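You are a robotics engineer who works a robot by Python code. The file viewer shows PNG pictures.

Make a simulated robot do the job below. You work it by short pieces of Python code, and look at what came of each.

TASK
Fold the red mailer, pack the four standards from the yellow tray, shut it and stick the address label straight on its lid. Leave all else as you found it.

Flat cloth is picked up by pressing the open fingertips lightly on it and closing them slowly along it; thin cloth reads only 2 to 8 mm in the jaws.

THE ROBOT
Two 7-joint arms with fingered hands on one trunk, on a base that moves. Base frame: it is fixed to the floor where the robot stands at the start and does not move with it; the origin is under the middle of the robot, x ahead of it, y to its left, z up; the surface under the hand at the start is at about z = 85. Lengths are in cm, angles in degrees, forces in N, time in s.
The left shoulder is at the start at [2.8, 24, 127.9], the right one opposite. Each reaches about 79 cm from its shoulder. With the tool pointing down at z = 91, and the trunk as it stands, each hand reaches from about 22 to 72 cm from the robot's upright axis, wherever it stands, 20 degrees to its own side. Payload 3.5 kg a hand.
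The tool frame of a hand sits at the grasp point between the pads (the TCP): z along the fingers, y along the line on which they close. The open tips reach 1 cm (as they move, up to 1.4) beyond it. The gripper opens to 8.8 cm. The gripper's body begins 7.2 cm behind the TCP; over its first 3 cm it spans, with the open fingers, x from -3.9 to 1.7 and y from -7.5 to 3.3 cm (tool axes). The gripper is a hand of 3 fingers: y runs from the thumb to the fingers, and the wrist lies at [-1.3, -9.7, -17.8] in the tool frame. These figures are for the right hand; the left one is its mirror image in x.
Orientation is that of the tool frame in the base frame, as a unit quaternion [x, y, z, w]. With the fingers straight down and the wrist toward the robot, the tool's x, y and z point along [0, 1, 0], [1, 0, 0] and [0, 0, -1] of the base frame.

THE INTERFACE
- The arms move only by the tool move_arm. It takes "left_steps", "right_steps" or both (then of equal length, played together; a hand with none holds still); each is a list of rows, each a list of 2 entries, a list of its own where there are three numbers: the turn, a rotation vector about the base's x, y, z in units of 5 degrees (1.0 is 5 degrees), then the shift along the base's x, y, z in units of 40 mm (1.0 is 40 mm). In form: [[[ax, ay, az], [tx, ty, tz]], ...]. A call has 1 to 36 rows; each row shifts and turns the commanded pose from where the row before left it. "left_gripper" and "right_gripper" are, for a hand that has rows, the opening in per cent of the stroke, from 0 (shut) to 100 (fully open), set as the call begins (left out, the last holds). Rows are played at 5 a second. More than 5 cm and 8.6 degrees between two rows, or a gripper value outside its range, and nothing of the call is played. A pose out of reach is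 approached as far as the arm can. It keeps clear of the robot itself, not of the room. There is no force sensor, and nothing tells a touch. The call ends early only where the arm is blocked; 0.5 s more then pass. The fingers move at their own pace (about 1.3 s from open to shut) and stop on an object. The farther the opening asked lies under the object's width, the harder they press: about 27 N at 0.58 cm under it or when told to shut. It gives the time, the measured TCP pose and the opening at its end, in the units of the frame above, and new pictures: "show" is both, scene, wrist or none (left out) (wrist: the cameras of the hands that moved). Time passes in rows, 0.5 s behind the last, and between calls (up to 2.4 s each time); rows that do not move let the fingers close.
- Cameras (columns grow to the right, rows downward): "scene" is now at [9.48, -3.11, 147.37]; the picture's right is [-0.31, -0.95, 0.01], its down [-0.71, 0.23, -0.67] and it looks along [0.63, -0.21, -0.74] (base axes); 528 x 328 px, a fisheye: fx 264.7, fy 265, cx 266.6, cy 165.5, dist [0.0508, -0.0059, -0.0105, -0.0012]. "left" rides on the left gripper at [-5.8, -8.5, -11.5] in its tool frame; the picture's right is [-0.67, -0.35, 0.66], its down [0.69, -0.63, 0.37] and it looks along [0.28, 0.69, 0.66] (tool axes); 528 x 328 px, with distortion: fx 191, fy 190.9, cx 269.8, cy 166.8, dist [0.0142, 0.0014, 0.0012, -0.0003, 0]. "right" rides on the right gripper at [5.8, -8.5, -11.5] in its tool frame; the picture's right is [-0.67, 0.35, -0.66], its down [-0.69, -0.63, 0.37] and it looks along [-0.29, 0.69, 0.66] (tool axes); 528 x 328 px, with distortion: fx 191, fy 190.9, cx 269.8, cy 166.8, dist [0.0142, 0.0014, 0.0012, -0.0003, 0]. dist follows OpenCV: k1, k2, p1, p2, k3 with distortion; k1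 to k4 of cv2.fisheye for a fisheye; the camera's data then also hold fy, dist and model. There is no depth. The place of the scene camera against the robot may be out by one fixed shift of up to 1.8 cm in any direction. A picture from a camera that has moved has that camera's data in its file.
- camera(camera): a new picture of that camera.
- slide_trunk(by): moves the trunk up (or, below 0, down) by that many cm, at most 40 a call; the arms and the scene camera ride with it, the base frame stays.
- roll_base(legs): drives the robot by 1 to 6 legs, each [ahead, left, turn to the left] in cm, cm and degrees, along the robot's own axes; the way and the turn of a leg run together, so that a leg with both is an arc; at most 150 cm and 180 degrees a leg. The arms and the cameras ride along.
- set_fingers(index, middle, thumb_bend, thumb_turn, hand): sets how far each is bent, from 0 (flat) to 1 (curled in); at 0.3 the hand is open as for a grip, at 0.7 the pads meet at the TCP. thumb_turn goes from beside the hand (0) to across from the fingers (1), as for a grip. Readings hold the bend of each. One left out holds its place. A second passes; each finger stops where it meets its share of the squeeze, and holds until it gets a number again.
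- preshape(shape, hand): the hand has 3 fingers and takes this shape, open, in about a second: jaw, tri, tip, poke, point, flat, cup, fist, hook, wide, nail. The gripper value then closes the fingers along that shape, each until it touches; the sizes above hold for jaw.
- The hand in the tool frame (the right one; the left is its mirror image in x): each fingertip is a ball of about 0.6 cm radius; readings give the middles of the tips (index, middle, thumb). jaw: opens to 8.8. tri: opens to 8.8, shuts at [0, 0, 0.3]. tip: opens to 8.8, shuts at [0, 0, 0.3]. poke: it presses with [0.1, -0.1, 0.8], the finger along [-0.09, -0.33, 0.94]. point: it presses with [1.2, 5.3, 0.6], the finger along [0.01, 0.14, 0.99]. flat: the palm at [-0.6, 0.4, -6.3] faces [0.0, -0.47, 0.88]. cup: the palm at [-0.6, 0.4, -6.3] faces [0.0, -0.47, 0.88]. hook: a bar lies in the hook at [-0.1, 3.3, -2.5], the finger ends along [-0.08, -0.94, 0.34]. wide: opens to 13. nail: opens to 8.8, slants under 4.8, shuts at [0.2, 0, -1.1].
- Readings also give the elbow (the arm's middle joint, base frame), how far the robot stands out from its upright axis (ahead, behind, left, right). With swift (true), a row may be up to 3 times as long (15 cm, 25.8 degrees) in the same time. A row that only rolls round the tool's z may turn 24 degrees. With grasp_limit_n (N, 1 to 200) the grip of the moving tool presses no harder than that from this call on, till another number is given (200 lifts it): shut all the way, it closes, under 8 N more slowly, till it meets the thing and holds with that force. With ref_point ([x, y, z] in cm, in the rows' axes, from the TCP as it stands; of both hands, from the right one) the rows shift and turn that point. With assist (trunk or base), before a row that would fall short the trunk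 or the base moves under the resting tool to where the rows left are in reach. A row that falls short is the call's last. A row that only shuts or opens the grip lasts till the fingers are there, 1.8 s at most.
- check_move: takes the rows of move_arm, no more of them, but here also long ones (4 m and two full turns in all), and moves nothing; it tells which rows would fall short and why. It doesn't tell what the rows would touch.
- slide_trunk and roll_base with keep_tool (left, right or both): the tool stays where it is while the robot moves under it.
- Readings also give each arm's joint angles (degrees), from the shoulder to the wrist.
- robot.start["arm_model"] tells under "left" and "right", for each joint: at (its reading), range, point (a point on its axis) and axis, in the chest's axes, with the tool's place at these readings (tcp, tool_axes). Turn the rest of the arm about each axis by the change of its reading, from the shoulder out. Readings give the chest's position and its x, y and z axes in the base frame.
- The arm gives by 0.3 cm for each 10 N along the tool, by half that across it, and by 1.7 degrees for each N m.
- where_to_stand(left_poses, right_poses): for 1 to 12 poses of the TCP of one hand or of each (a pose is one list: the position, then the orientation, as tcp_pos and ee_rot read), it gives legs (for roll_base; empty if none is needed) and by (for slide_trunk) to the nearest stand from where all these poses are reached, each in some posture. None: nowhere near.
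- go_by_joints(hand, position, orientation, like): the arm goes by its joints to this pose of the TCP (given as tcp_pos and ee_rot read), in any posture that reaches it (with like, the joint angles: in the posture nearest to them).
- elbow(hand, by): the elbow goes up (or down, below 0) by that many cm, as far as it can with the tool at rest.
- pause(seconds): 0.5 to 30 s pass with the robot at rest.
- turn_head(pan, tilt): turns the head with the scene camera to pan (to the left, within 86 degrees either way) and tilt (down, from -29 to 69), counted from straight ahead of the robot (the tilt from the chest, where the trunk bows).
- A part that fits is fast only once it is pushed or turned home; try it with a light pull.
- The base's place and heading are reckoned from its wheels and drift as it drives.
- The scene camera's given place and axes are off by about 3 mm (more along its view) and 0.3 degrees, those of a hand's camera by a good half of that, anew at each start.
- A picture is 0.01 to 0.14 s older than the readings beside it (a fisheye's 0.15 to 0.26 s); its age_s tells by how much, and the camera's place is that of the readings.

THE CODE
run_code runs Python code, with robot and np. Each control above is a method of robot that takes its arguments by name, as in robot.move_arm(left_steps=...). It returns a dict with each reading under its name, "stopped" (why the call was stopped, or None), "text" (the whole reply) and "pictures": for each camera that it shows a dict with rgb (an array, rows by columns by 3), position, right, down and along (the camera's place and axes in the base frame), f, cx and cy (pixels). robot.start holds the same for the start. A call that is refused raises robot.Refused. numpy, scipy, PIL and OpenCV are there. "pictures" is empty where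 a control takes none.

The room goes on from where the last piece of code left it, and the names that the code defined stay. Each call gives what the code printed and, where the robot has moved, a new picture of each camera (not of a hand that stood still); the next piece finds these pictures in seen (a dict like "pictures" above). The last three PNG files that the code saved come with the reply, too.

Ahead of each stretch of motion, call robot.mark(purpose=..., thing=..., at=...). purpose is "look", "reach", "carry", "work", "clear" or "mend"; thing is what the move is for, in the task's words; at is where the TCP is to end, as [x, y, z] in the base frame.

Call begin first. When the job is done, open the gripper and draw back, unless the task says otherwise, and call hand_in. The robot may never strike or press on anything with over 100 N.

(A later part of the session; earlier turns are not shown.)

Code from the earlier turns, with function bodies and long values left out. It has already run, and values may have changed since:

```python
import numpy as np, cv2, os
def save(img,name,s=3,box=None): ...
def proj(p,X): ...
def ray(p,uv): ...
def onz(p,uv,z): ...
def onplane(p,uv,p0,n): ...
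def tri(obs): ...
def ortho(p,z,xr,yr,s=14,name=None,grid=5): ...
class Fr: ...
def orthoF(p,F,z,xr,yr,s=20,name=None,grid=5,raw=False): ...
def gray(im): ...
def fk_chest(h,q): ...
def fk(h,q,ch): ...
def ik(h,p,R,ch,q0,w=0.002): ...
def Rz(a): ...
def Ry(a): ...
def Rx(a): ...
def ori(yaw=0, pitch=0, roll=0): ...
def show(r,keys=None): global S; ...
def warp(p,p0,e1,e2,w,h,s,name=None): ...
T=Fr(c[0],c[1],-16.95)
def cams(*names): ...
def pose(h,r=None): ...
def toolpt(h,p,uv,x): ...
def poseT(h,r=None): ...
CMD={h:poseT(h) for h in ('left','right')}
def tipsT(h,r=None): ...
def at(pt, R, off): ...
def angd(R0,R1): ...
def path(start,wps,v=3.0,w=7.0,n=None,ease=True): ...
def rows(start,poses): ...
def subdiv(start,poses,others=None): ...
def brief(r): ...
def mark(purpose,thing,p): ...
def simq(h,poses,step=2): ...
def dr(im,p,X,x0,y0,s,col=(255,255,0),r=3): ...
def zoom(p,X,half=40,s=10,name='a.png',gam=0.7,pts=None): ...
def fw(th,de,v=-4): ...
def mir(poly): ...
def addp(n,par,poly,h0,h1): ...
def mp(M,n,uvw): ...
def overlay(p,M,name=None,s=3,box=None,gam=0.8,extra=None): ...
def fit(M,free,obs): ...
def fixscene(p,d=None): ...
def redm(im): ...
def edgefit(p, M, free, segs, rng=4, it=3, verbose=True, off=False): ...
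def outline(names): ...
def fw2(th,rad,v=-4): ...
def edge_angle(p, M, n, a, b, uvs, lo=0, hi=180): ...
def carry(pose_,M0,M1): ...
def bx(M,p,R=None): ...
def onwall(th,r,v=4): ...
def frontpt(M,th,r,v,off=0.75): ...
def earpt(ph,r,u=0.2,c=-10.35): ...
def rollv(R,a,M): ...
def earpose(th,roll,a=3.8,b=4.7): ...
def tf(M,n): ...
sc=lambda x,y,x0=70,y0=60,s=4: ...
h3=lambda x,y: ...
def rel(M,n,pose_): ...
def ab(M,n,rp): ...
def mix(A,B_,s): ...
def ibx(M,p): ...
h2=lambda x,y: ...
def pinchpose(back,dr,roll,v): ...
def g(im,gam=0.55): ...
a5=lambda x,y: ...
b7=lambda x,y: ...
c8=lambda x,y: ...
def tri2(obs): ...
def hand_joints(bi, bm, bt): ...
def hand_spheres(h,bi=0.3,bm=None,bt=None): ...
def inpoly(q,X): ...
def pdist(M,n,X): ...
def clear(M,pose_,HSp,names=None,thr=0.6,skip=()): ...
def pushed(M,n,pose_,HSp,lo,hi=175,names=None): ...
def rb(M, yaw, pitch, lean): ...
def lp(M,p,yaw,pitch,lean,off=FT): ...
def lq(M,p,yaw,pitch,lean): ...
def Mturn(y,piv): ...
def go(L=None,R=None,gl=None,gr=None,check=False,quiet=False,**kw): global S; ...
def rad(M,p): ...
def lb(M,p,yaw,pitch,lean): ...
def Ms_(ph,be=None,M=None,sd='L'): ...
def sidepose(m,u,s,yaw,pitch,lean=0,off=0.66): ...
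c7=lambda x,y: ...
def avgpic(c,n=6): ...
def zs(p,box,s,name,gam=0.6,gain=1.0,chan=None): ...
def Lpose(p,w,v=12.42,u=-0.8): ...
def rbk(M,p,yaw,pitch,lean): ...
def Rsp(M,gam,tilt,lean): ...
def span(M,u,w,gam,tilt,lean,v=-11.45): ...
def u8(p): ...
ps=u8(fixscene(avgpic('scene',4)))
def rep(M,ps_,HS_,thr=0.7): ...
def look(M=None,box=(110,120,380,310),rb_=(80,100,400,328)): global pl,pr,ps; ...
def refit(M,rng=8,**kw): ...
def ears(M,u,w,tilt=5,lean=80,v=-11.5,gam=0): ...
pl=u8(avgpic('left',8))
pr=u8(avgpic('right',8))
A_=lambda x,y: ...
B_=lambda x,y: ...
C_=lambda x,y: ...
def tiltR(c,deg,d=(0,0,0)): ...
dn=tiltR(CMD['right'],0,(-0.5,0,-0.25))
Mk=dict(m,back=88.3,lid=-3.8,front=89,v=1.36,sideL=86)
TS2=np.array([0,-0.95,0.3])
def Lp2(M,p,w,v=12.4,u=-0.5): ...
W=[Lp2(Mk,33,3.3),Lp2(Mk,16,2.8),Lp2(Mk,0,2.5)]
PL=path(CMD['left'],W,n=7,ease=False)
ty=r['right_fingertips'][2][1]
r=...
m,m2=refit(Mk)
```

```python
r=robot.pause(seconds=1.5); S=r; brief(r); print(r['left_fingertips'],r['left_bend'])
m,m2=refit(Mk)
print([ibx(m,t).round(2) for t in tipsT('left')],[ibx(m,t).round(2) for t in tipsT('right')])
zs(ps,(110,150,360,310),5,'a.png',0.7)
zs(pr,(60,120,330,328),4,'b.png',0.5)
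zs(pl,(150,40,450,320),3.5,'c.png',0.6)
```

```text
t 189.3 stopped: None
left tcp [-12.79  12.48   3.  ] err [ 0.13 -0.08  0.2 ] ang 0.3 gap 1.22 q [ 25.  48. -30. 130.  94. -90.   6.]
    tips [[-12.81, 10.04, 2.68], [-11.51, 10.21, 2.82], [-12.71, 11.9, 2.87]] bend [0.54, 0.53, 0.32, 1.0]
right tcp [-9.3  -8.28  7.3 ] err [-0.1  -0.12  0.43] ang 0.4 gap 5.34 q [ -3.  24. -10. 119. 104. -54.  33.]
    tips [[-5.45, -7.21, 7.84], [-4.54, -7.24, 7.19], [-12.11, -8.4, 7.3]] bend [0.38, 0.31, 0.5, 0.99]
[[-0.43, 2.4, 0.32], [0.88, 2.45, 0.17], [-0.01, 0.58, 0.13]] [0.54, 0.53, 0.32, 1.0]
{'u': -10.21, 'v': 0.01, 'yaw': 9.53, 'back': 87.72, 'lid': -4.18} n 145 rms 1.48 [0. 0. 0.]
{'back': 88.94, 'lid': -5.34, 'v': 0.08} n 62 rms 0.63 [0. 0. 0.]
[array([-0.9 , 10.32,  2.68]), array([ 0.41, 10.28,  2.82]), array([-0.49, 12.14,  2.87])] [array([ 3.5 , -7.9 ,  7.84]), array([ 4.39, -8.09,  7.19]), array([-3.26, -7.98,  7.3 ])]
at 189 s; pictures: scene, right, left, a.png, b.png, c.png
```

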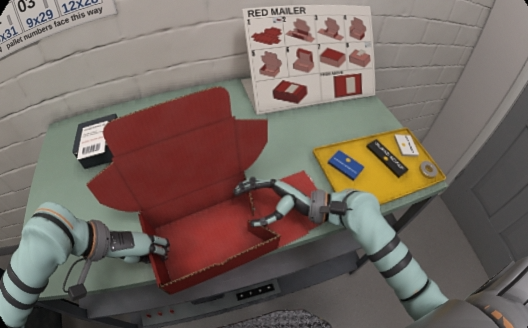

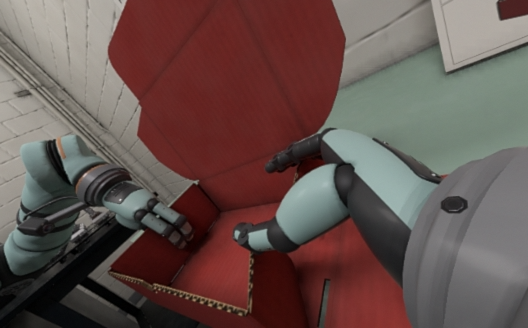

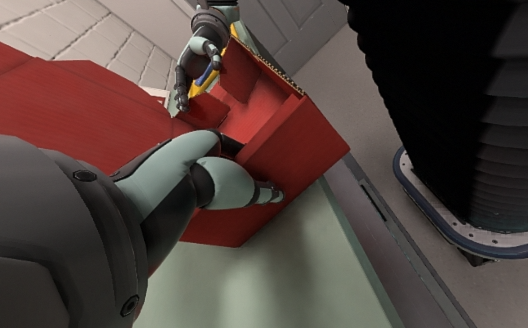

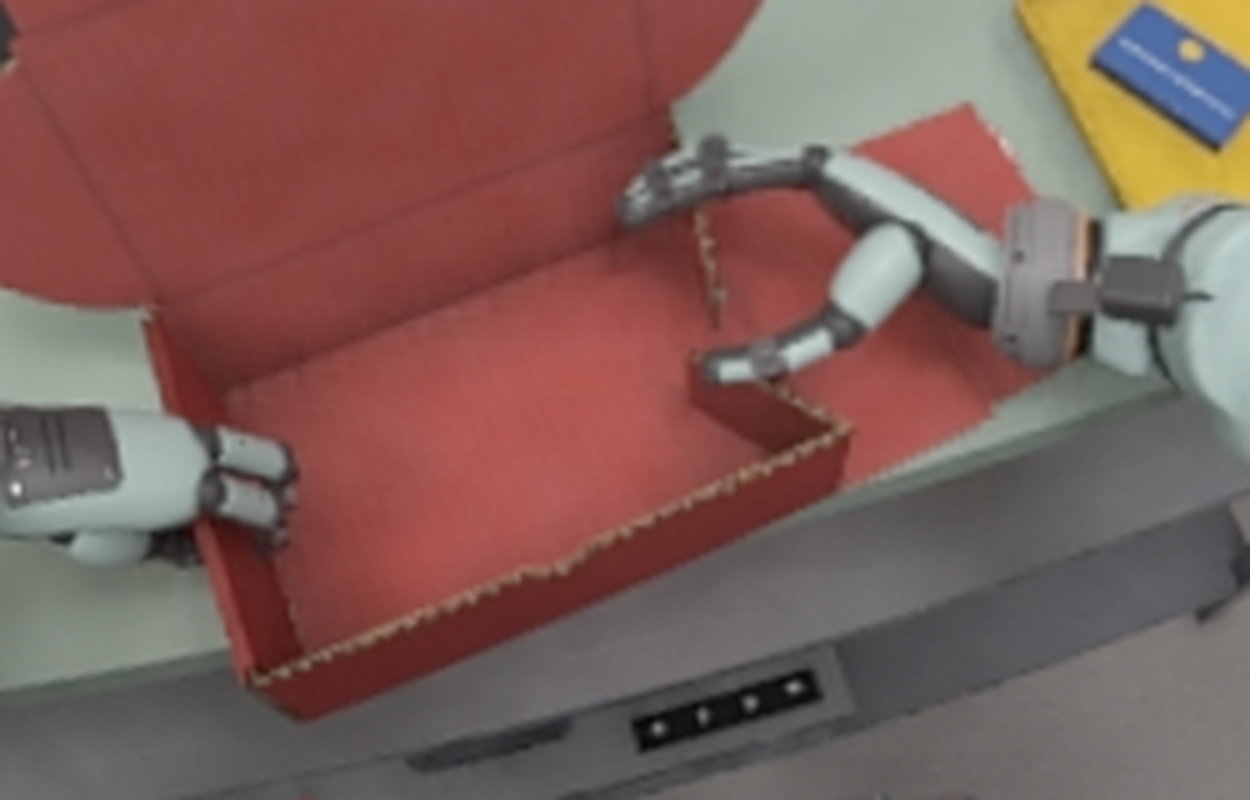

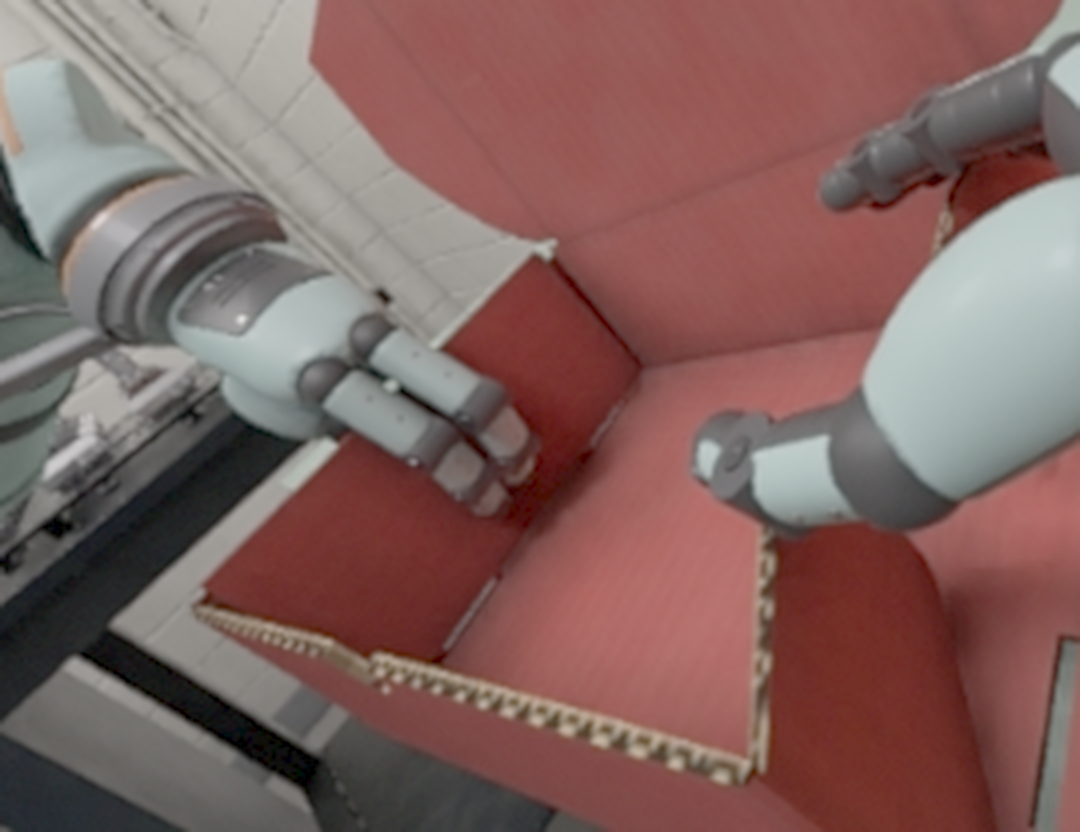

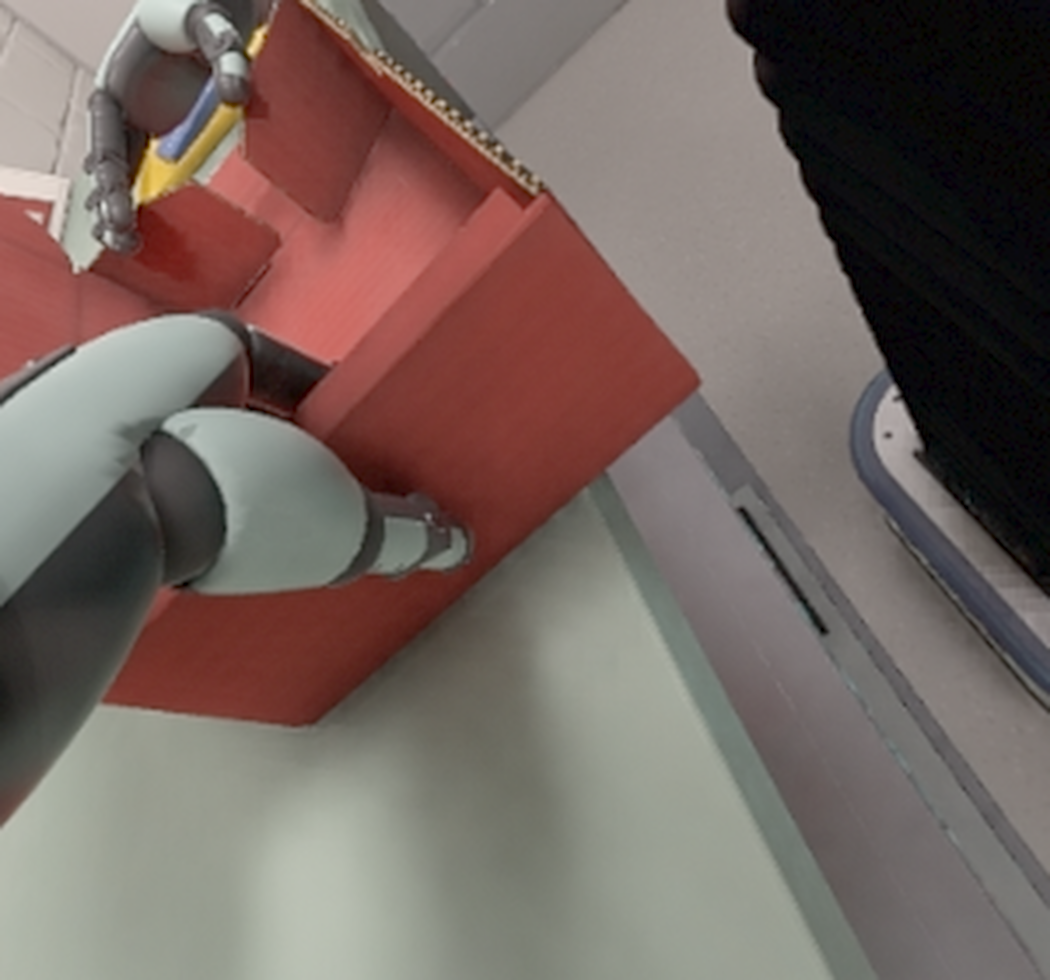

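```python
Mk=dict(m,sideL=90,spL=55,inL=125,front=89,back=88,v=0.03,efR=115,ebR=98,efL=90,ebL=90)
pr=u8(avgpic('right',10)); pl=u8(avgpic('left',8)); ps=u8(fixscene(avgpic('scene',8)))
zs(pr,(150,190,250,300),10,'a.png',0.5,1.6)
zs(pl,(260,70,360,170),10,'b.png',0.6,1.2)
overlay(pr,Mk,'c.png',6,(90,160,260,310),gam=0.5)
```

```text
at 189 s; pictures: a.png, b.png, c.png
```

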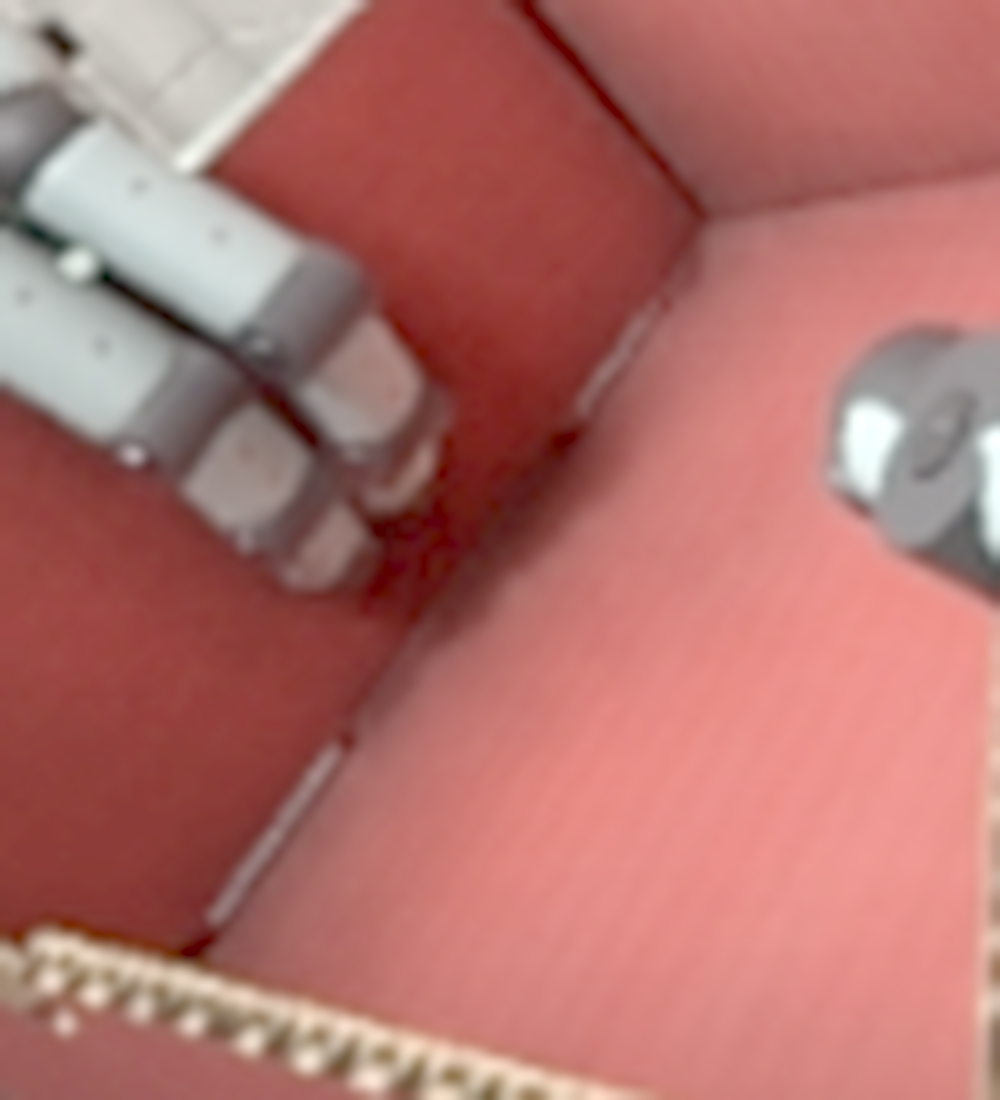

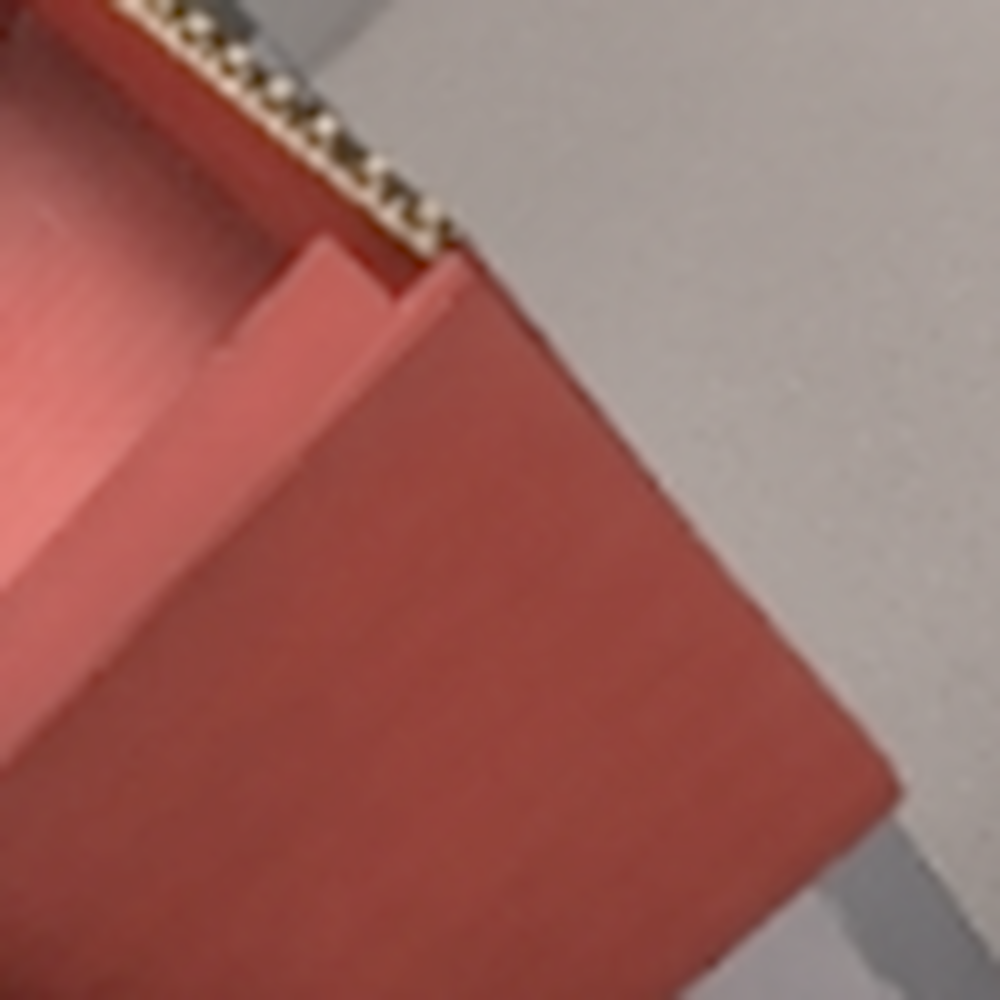

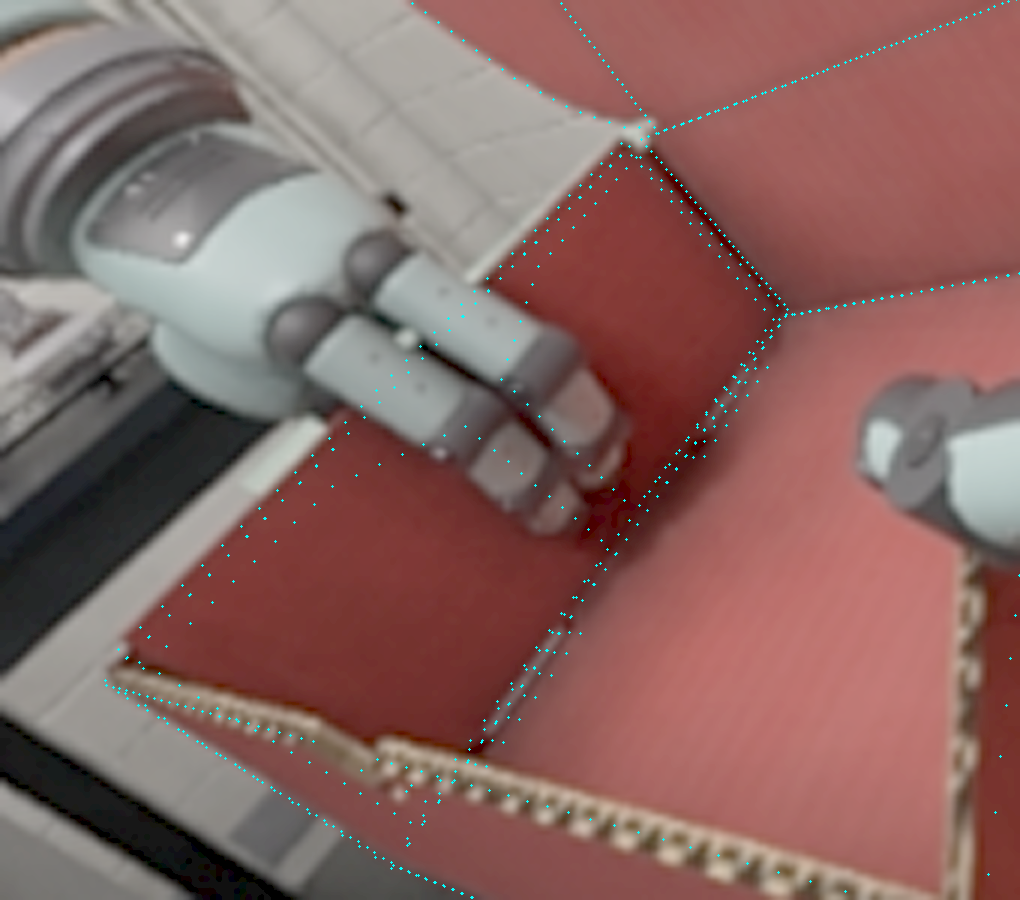

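```python
c=CMD['left']; tg=(c[0]+np.array([0,0,-1.6]),c[1])
mark('work','red mailer: press the left tabs into their slots',tg[0])
r=go(L=path(c,[tg],n=6)+[tg],grasp_limit_n=10); print(r['left_fingertips']); print(r['text'][:200])
m,m2=refit(Mk)
pr=u8(avgpic('right',10))
zs(pr,(150,190,250,300),10,'a.png',0.5,1.6)
zs(pl,(220,40,400,220),6,'b.png',0.6,1.2)
overlay(pr,Mk,'c.png',6,(90,160,260,310),gam=0.5)
```

```text
t 191.0 stopped: None
left tcp [-12.85  12.3    1.8 ] err [ 0.07 -0.25  0.6 ] ang 0.3 gap 1.21 q [ 23.  46. -30. 129.  92. -89.   3.]
    tips [[-12.91, 9.83, 1.5], [-11.59, 9.87, 1.55], [-12.76, 11.91, 1.67]] bend [0.54, 0.52, 0.32, 1.0]
right tcp [-9.33 -8.29  7.29] err [-0.13 -0.14  0.42] ang 0.3 gap 5.34 q [ -3.  24. -10. 119. 104. -54.  32.]
    tips [[-5.48, -7.21, 7.83], [-4.57, -7.25, 7.17], [-12.13, -8.43, 7.29]] bend [0.38, 0.31, 0.5, 0.99]
[[-0.48, 2.42, 0.31], [0.83, 2.61, 0.26], [0.03, 0.4, 0.13]]
t: 191.0
left_tcp_pos: [44.28, -16.59, 86.8]
left_ee_rot: [0.998, -0.062, -0.002, 0.002]
left_finger_gap: 1.21
left_shape: jaw
left_bend: [0.54, 0.52, 0.32, 1.0]
left_fingertips: [[-0.48, 2.42, 0.31],
{'u': -10.25, 'v': 0.02, 'yaw': 9.69, 'back': 87.63, 'lid': -4.0} n 145 rms 1.44 [0. 0. 0.]
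{'back': 88.63, 'lid': -5.16, 'v': 0.11} n 62 rms 0.59 [0. 0. 0.]
at 191 s; pictures: scene, left, a.png, b.png, c.png
```

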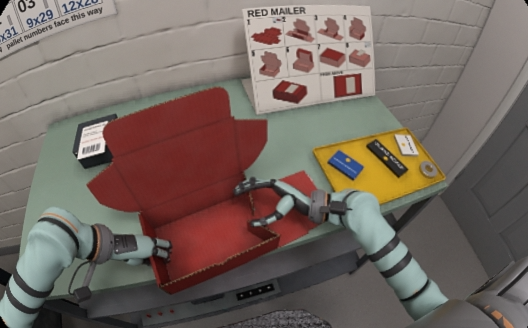

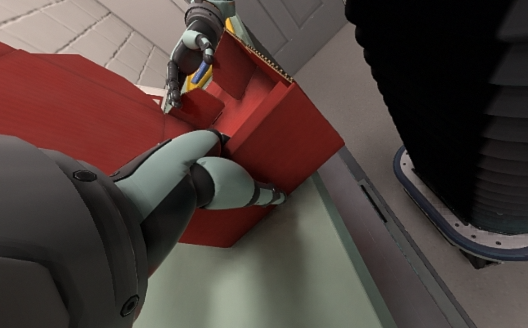

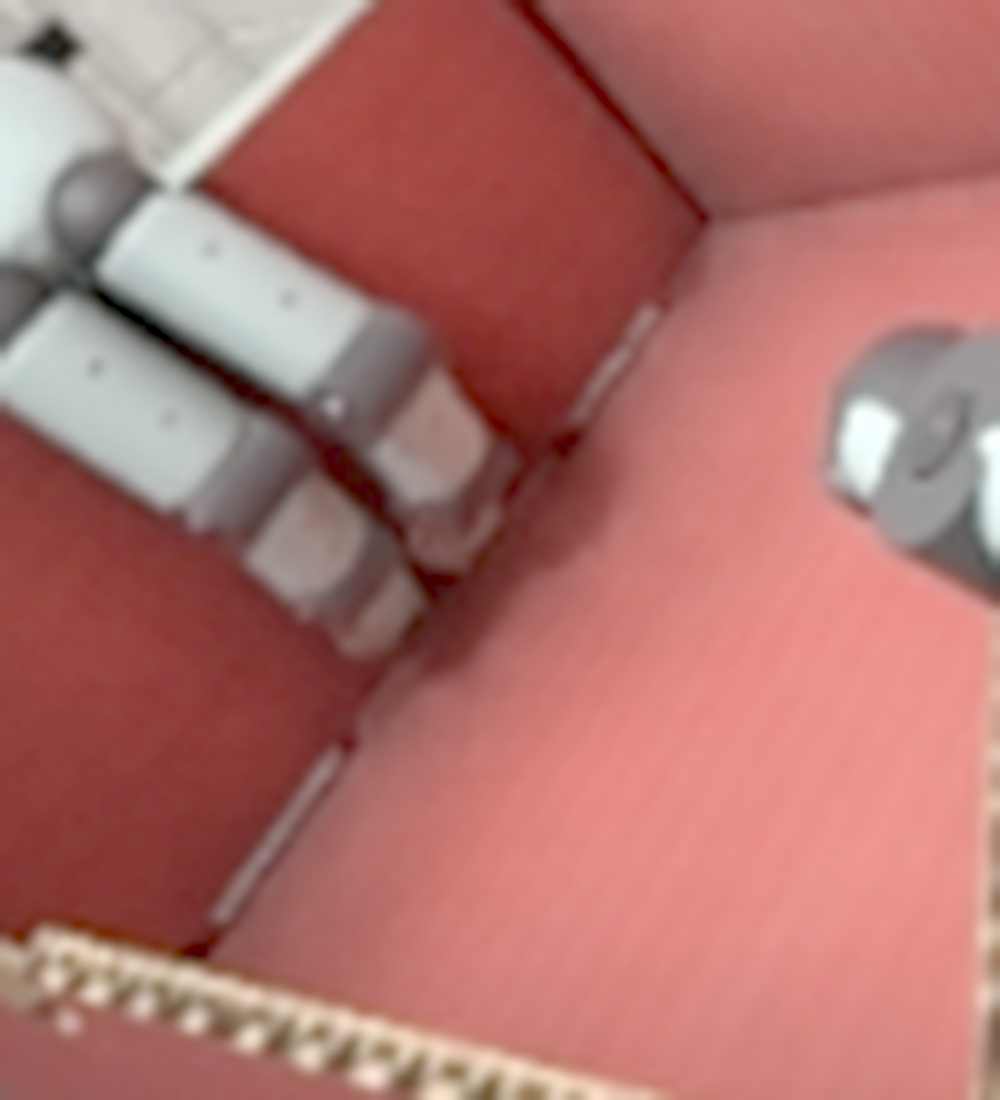

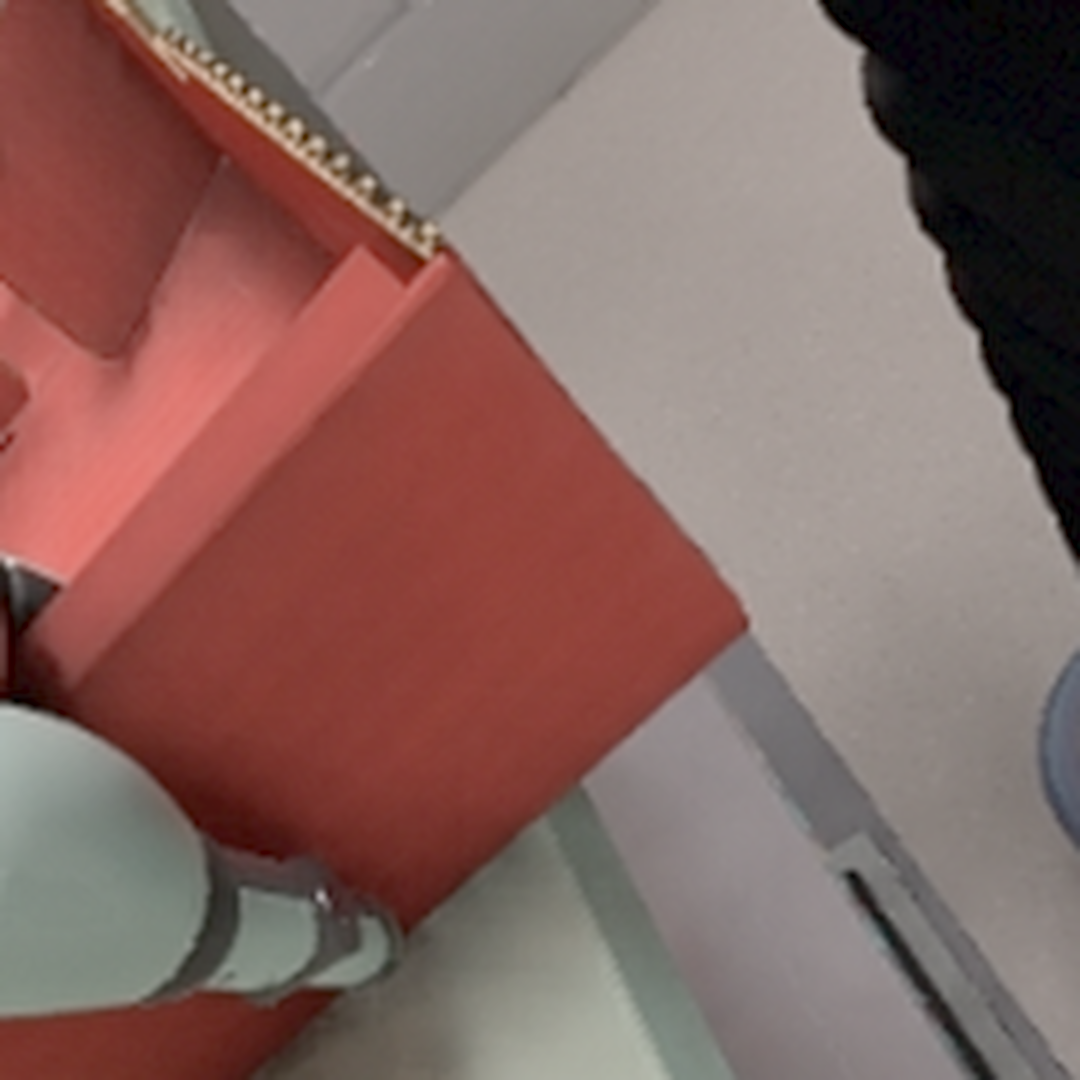

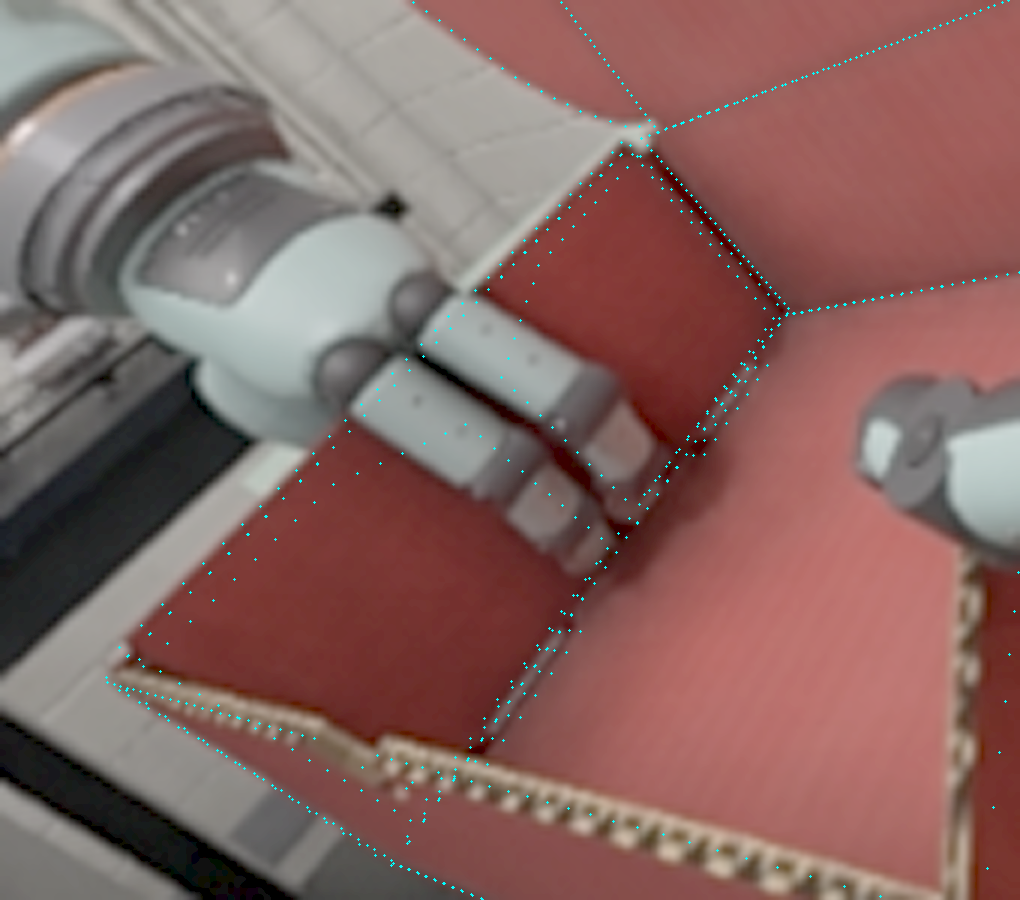

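```python
pl=u8(avgpic('left',12))
zs(pl,(265,65,315,105),22,'a.png',0.7,1.3)
for be in (40,50,60,70,80,90):
    mm=dict(Mk,spL=be,inL=180-be)
    a=proj(pl,T.w(mp(mm,'spL',(-7.15,18.75,-0.11)))); b=proj(pl,T.w(mp(mm,'spL',(-7.15,19.35,-0.11)))); c_=proj(pl,T.w(mp(mm,'inL',(-7.15,19.35,-0.11))))
    o=proj(pl,T.w(mp(mm,'sideL',(-7.55,18.75,-0.11))))
    f=lambda q:((q-np.array([265,65])+.5)*22).round()
    top=proj(pr,T.w(mp(mm,'spL',(4,19.35,-0.11)))); bot=proj(pr,T.w(mp(mm,'inL',(-4,26.3,-0.11)))); 
    print(be,f(a),f(b),f(c_),f(o),'| right cam',((top-np.array([150,190])+.5)*10).round(),((bot-np.array([150,190])+.5)*10).round())
im=overlay(pr,dict(Mk,spL=90,inL=90),'b.png',10,(150,190,250,300),gam=0.45)
```

```text
40 [541. 505.] [365. 329.] [352. 323.] [679. 395.] | right cam [289.  65.] [243. 835.]
50 [535. 500.] [366. 334.] [359. 334.] [679. 395.] | right cam [295.  67.] [250. 839.]
60 [530. 495.] [373. 345.] [370. 349.] [679. 395.] | right cam [301.  69.] [256. 842.]
70 [525. 490.] [384. 360.] [387. 369.] [679. 395.] | right cam [307.  73.] [263. 846.]
80 [521. 486.] [401. 380.] [407. 391.] [679. 395.] | right cam [312.  76.] [269. 851.]
90 [517. 483.] [421. 403.] [430. 417.] [679. 395.] | right cam [318.  81.] [274. 855.]
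at 191 s; pictures: a.png, b.png
```

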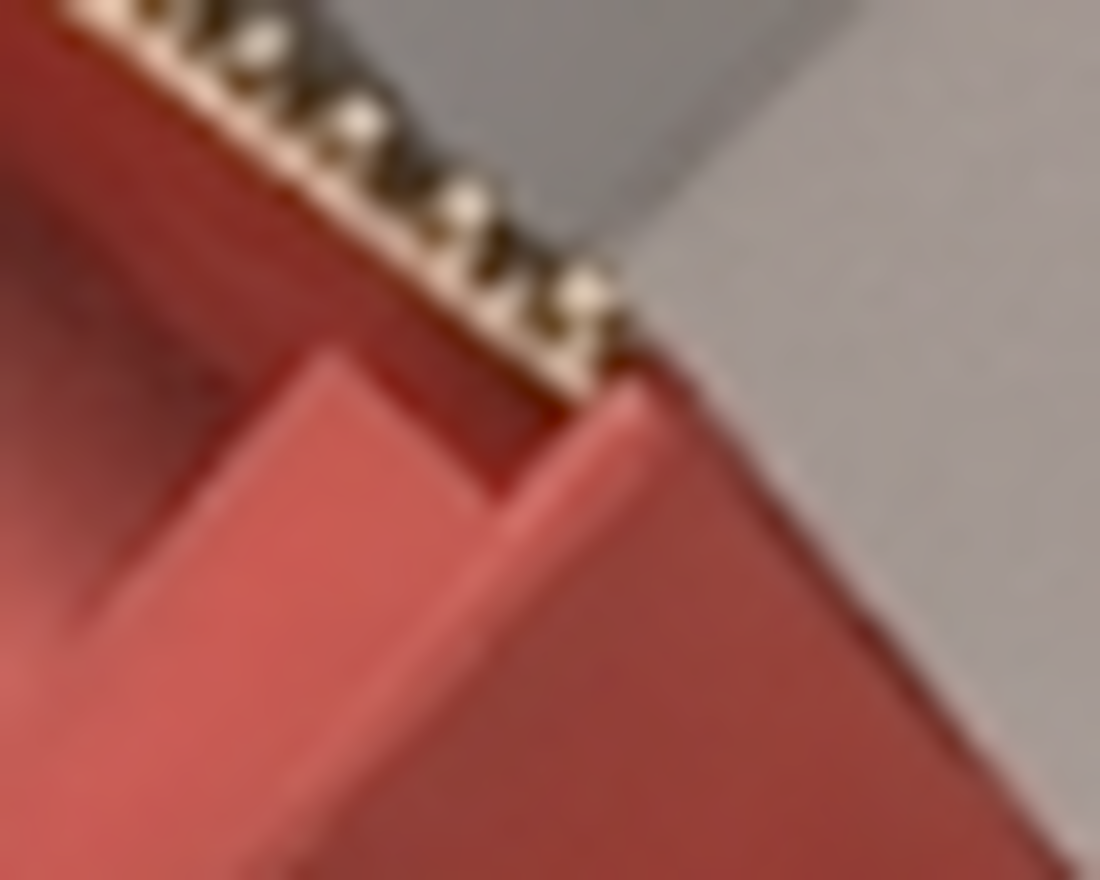

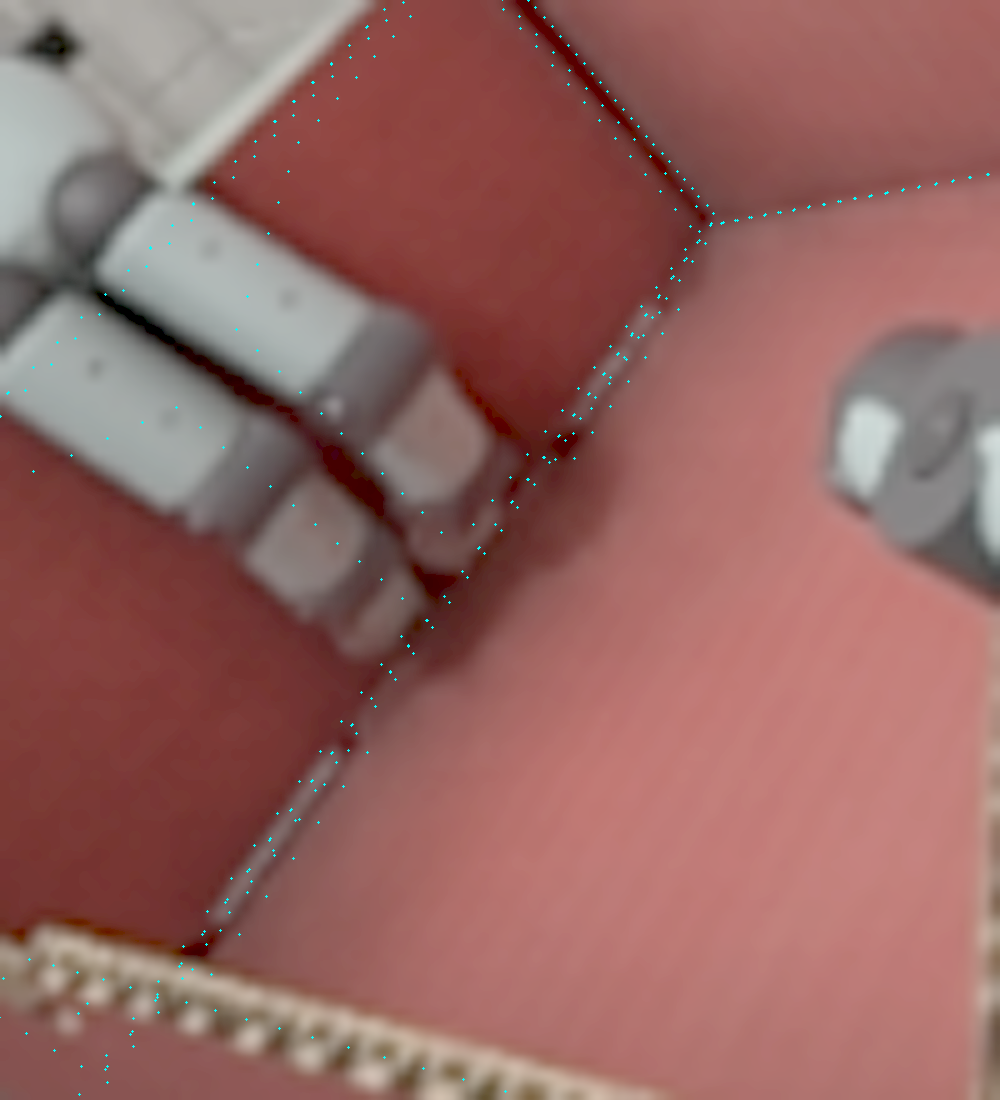

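```python
c=CMD['left']; tg=(c[0]+np.array([0,-0.1,-0.7]),c[1])
mark('work','red mailer: press the left tabs into their slots',tg[0])
r=go(L=path(c,[tg],n=4)+[tg]); print(r['left_fingertips'])
look(); pr=u8(avgpic('right',10)); pl=u8(avgpic('left',10))
zs(pr,(150,190,250,300),10,'a.png',0.5,1.6)
zs(pl,(190,40,370,220),6,'b.png',0.6,1.2)
zs(ps,(110,190,210,300),9,'c.png',0.6)
```

```text
t 192.2 stopped: None
left tcp [-12.83  12.17   1.39] err [ 0.1  -0.28  0.89] ang 0.3 gap 1.11 q [ 22.  45. -30. 128.  92. -89.   3.]
    tips [[-13.0, 10.06, 1.15], [-11.56, 9.74, 1.14], [-12.73, 11.78, 1.26]] bend [0.57, 0.52, 0.34, 1.0]
right tcp [-9.3  -8.22  7.27] err [-0.1  -0.07  0.4 ] ang 0.3 gap 5.34 q [ -3.  24. -10. 119. 104. -54.  32.]
    tips [[-5.45, -7.14, 7.81], [-4.55, -7.25, 7.15], [-12.1, -8.36, 7.27]] bend [0.38, 0.31, 0.5, 0.99]
[[-0.53, 2.05, 0.25], [0.83, 2.61, 0.26], [0.03, 0.4, 0.13]]
at 192 s; pictures: scene, left, a.png, b.png, c.png
```

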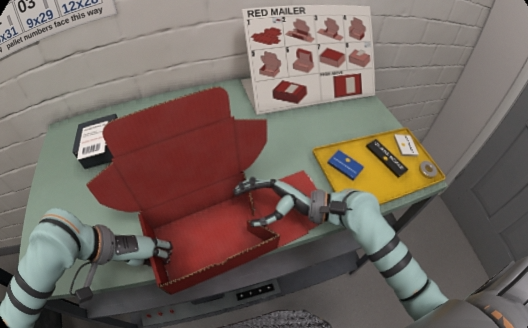

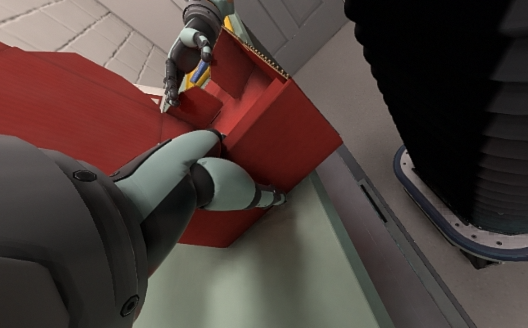

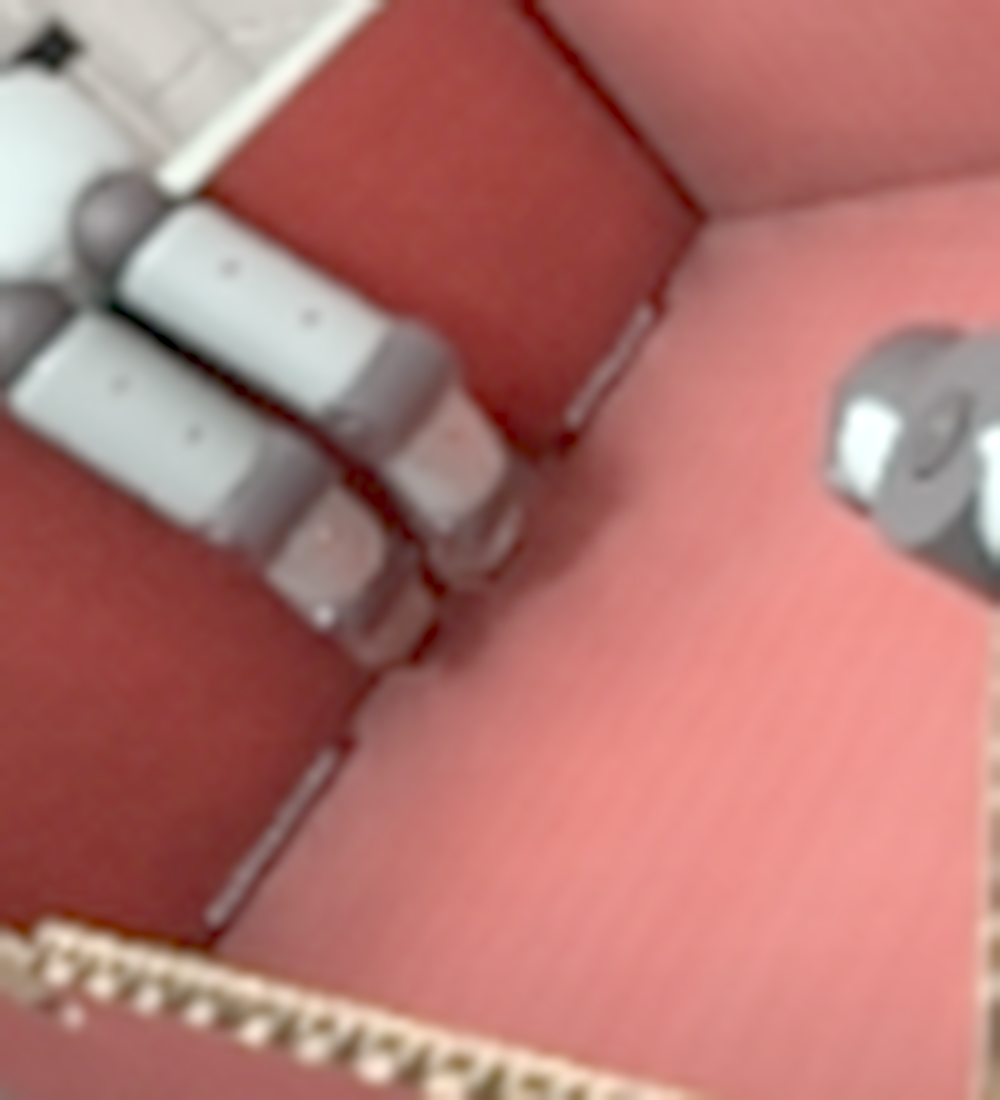

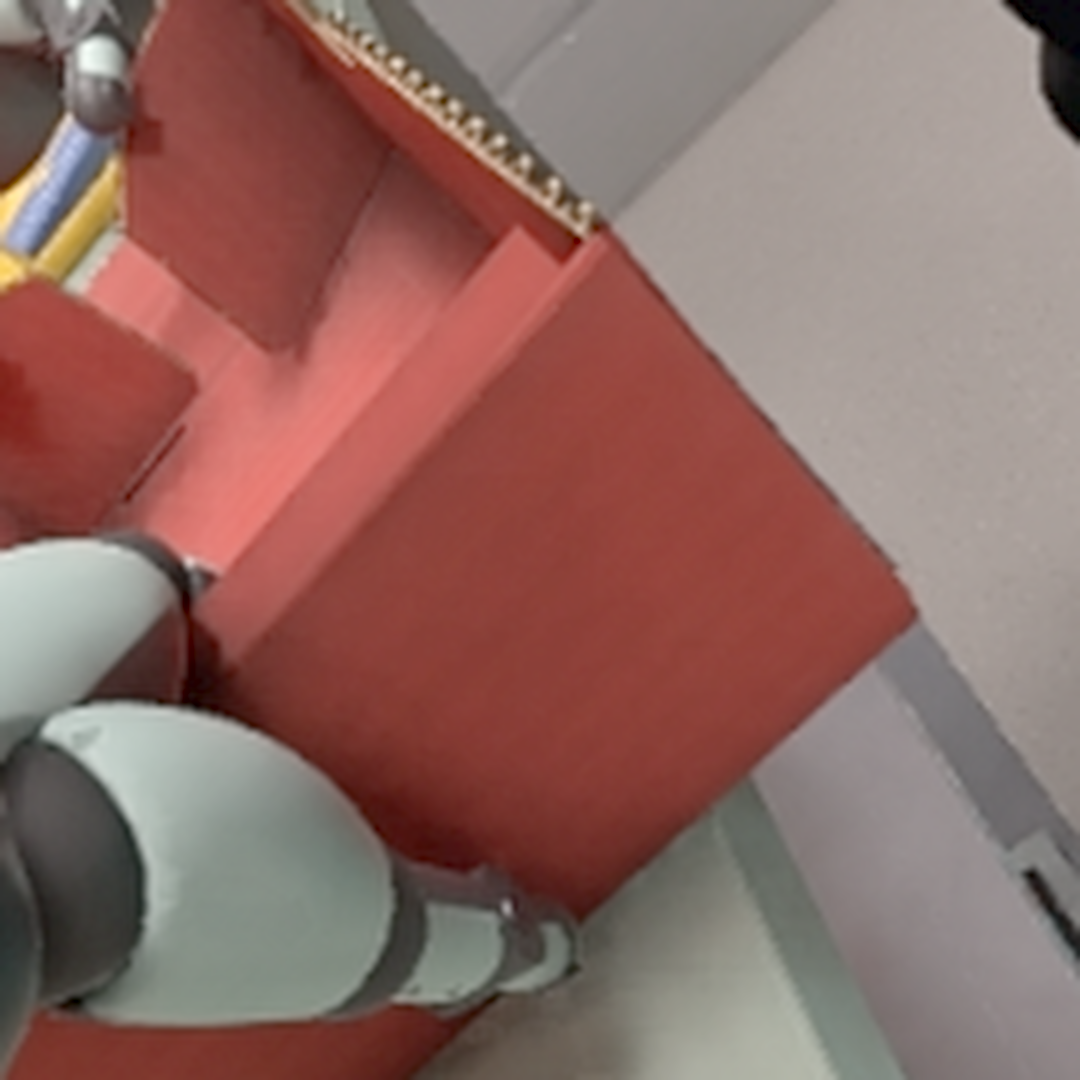

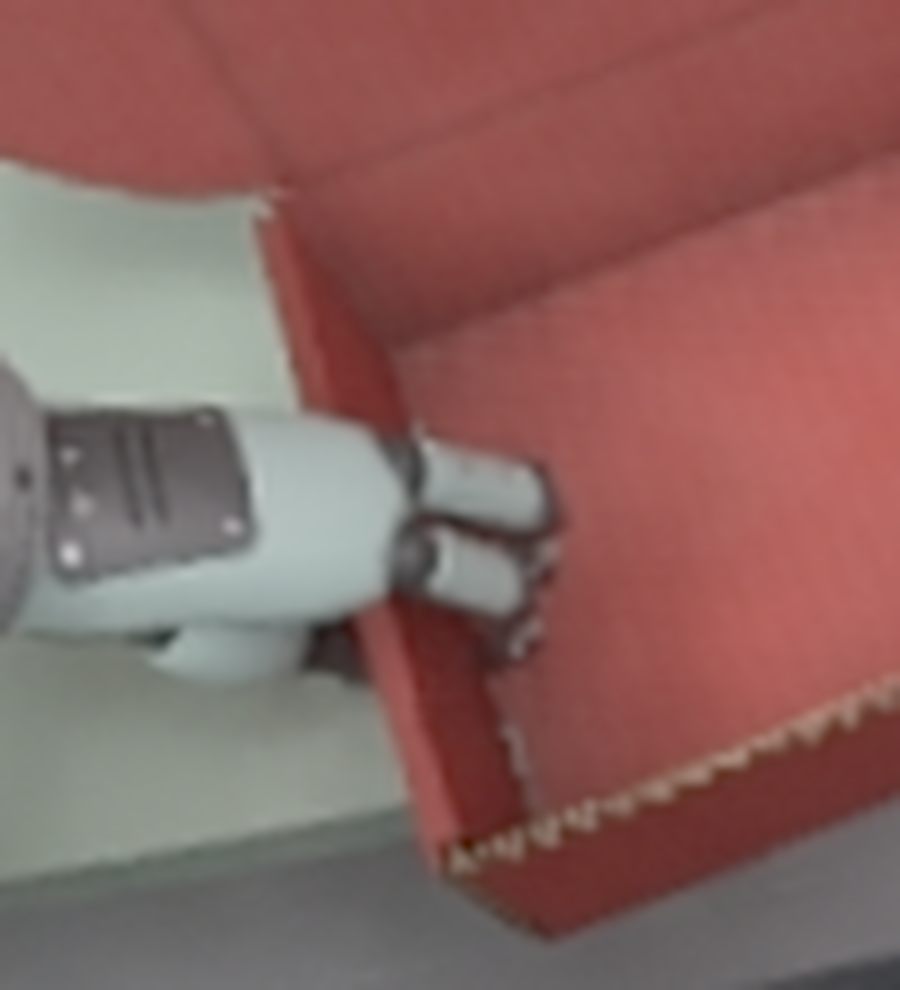

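```python
pl=u8(avgpic('left',12))
zs(pl,(260,62,310,102),22,'a.png',0.7,1.3)
for be in (50,60,70,80,90):
    mm=dict(Mk,spL=be,inL=180-be)
    a=proj(pl,T.w(mp(mm,'spL',(-7.15,18.75,-0.11)))); b=proj(pl,T.w(mp(mm,'spL',(-7.15,19.35,-0.11))))
    o=proj(pl,T.w(mp(mm,'sideL',(-7.55,18.75,-0.11))))
    f=lambda q:((q-np.array([260,62])+.5)*22).round()
    print(be,f(a),f(b),f(o),f(b)-f(a),f(b)-f(o))
pr=u8(avgpic('right',20))
zs(pr,(160,250,200,295),24,'b.png',0.5,1.9)
zs(pr,(195,205,235,245),24,'c.png',0.5,1.9)
```

```text
50 [607. 434.] [432. 262.] [757. 324.] [-175. -172.] [-325.  -62.]
60 [602. 429.] [439. 274.] [757. 324.] [-163. -155.] [-318.  -50.]
70 [597. 424.] [452. 292.] [757. 324.] [-145. -132.] [-305.  -32.]
80 [592. 420.] [469. 313.] [757. 324.] [-123. -107.] [-288.  -11.]
90 [589. 417.] [491. 339.] [757. 324.] [-98. -78.] [-266.   15.]
at 192 s; pictures: a.png, b.png, c.png
```

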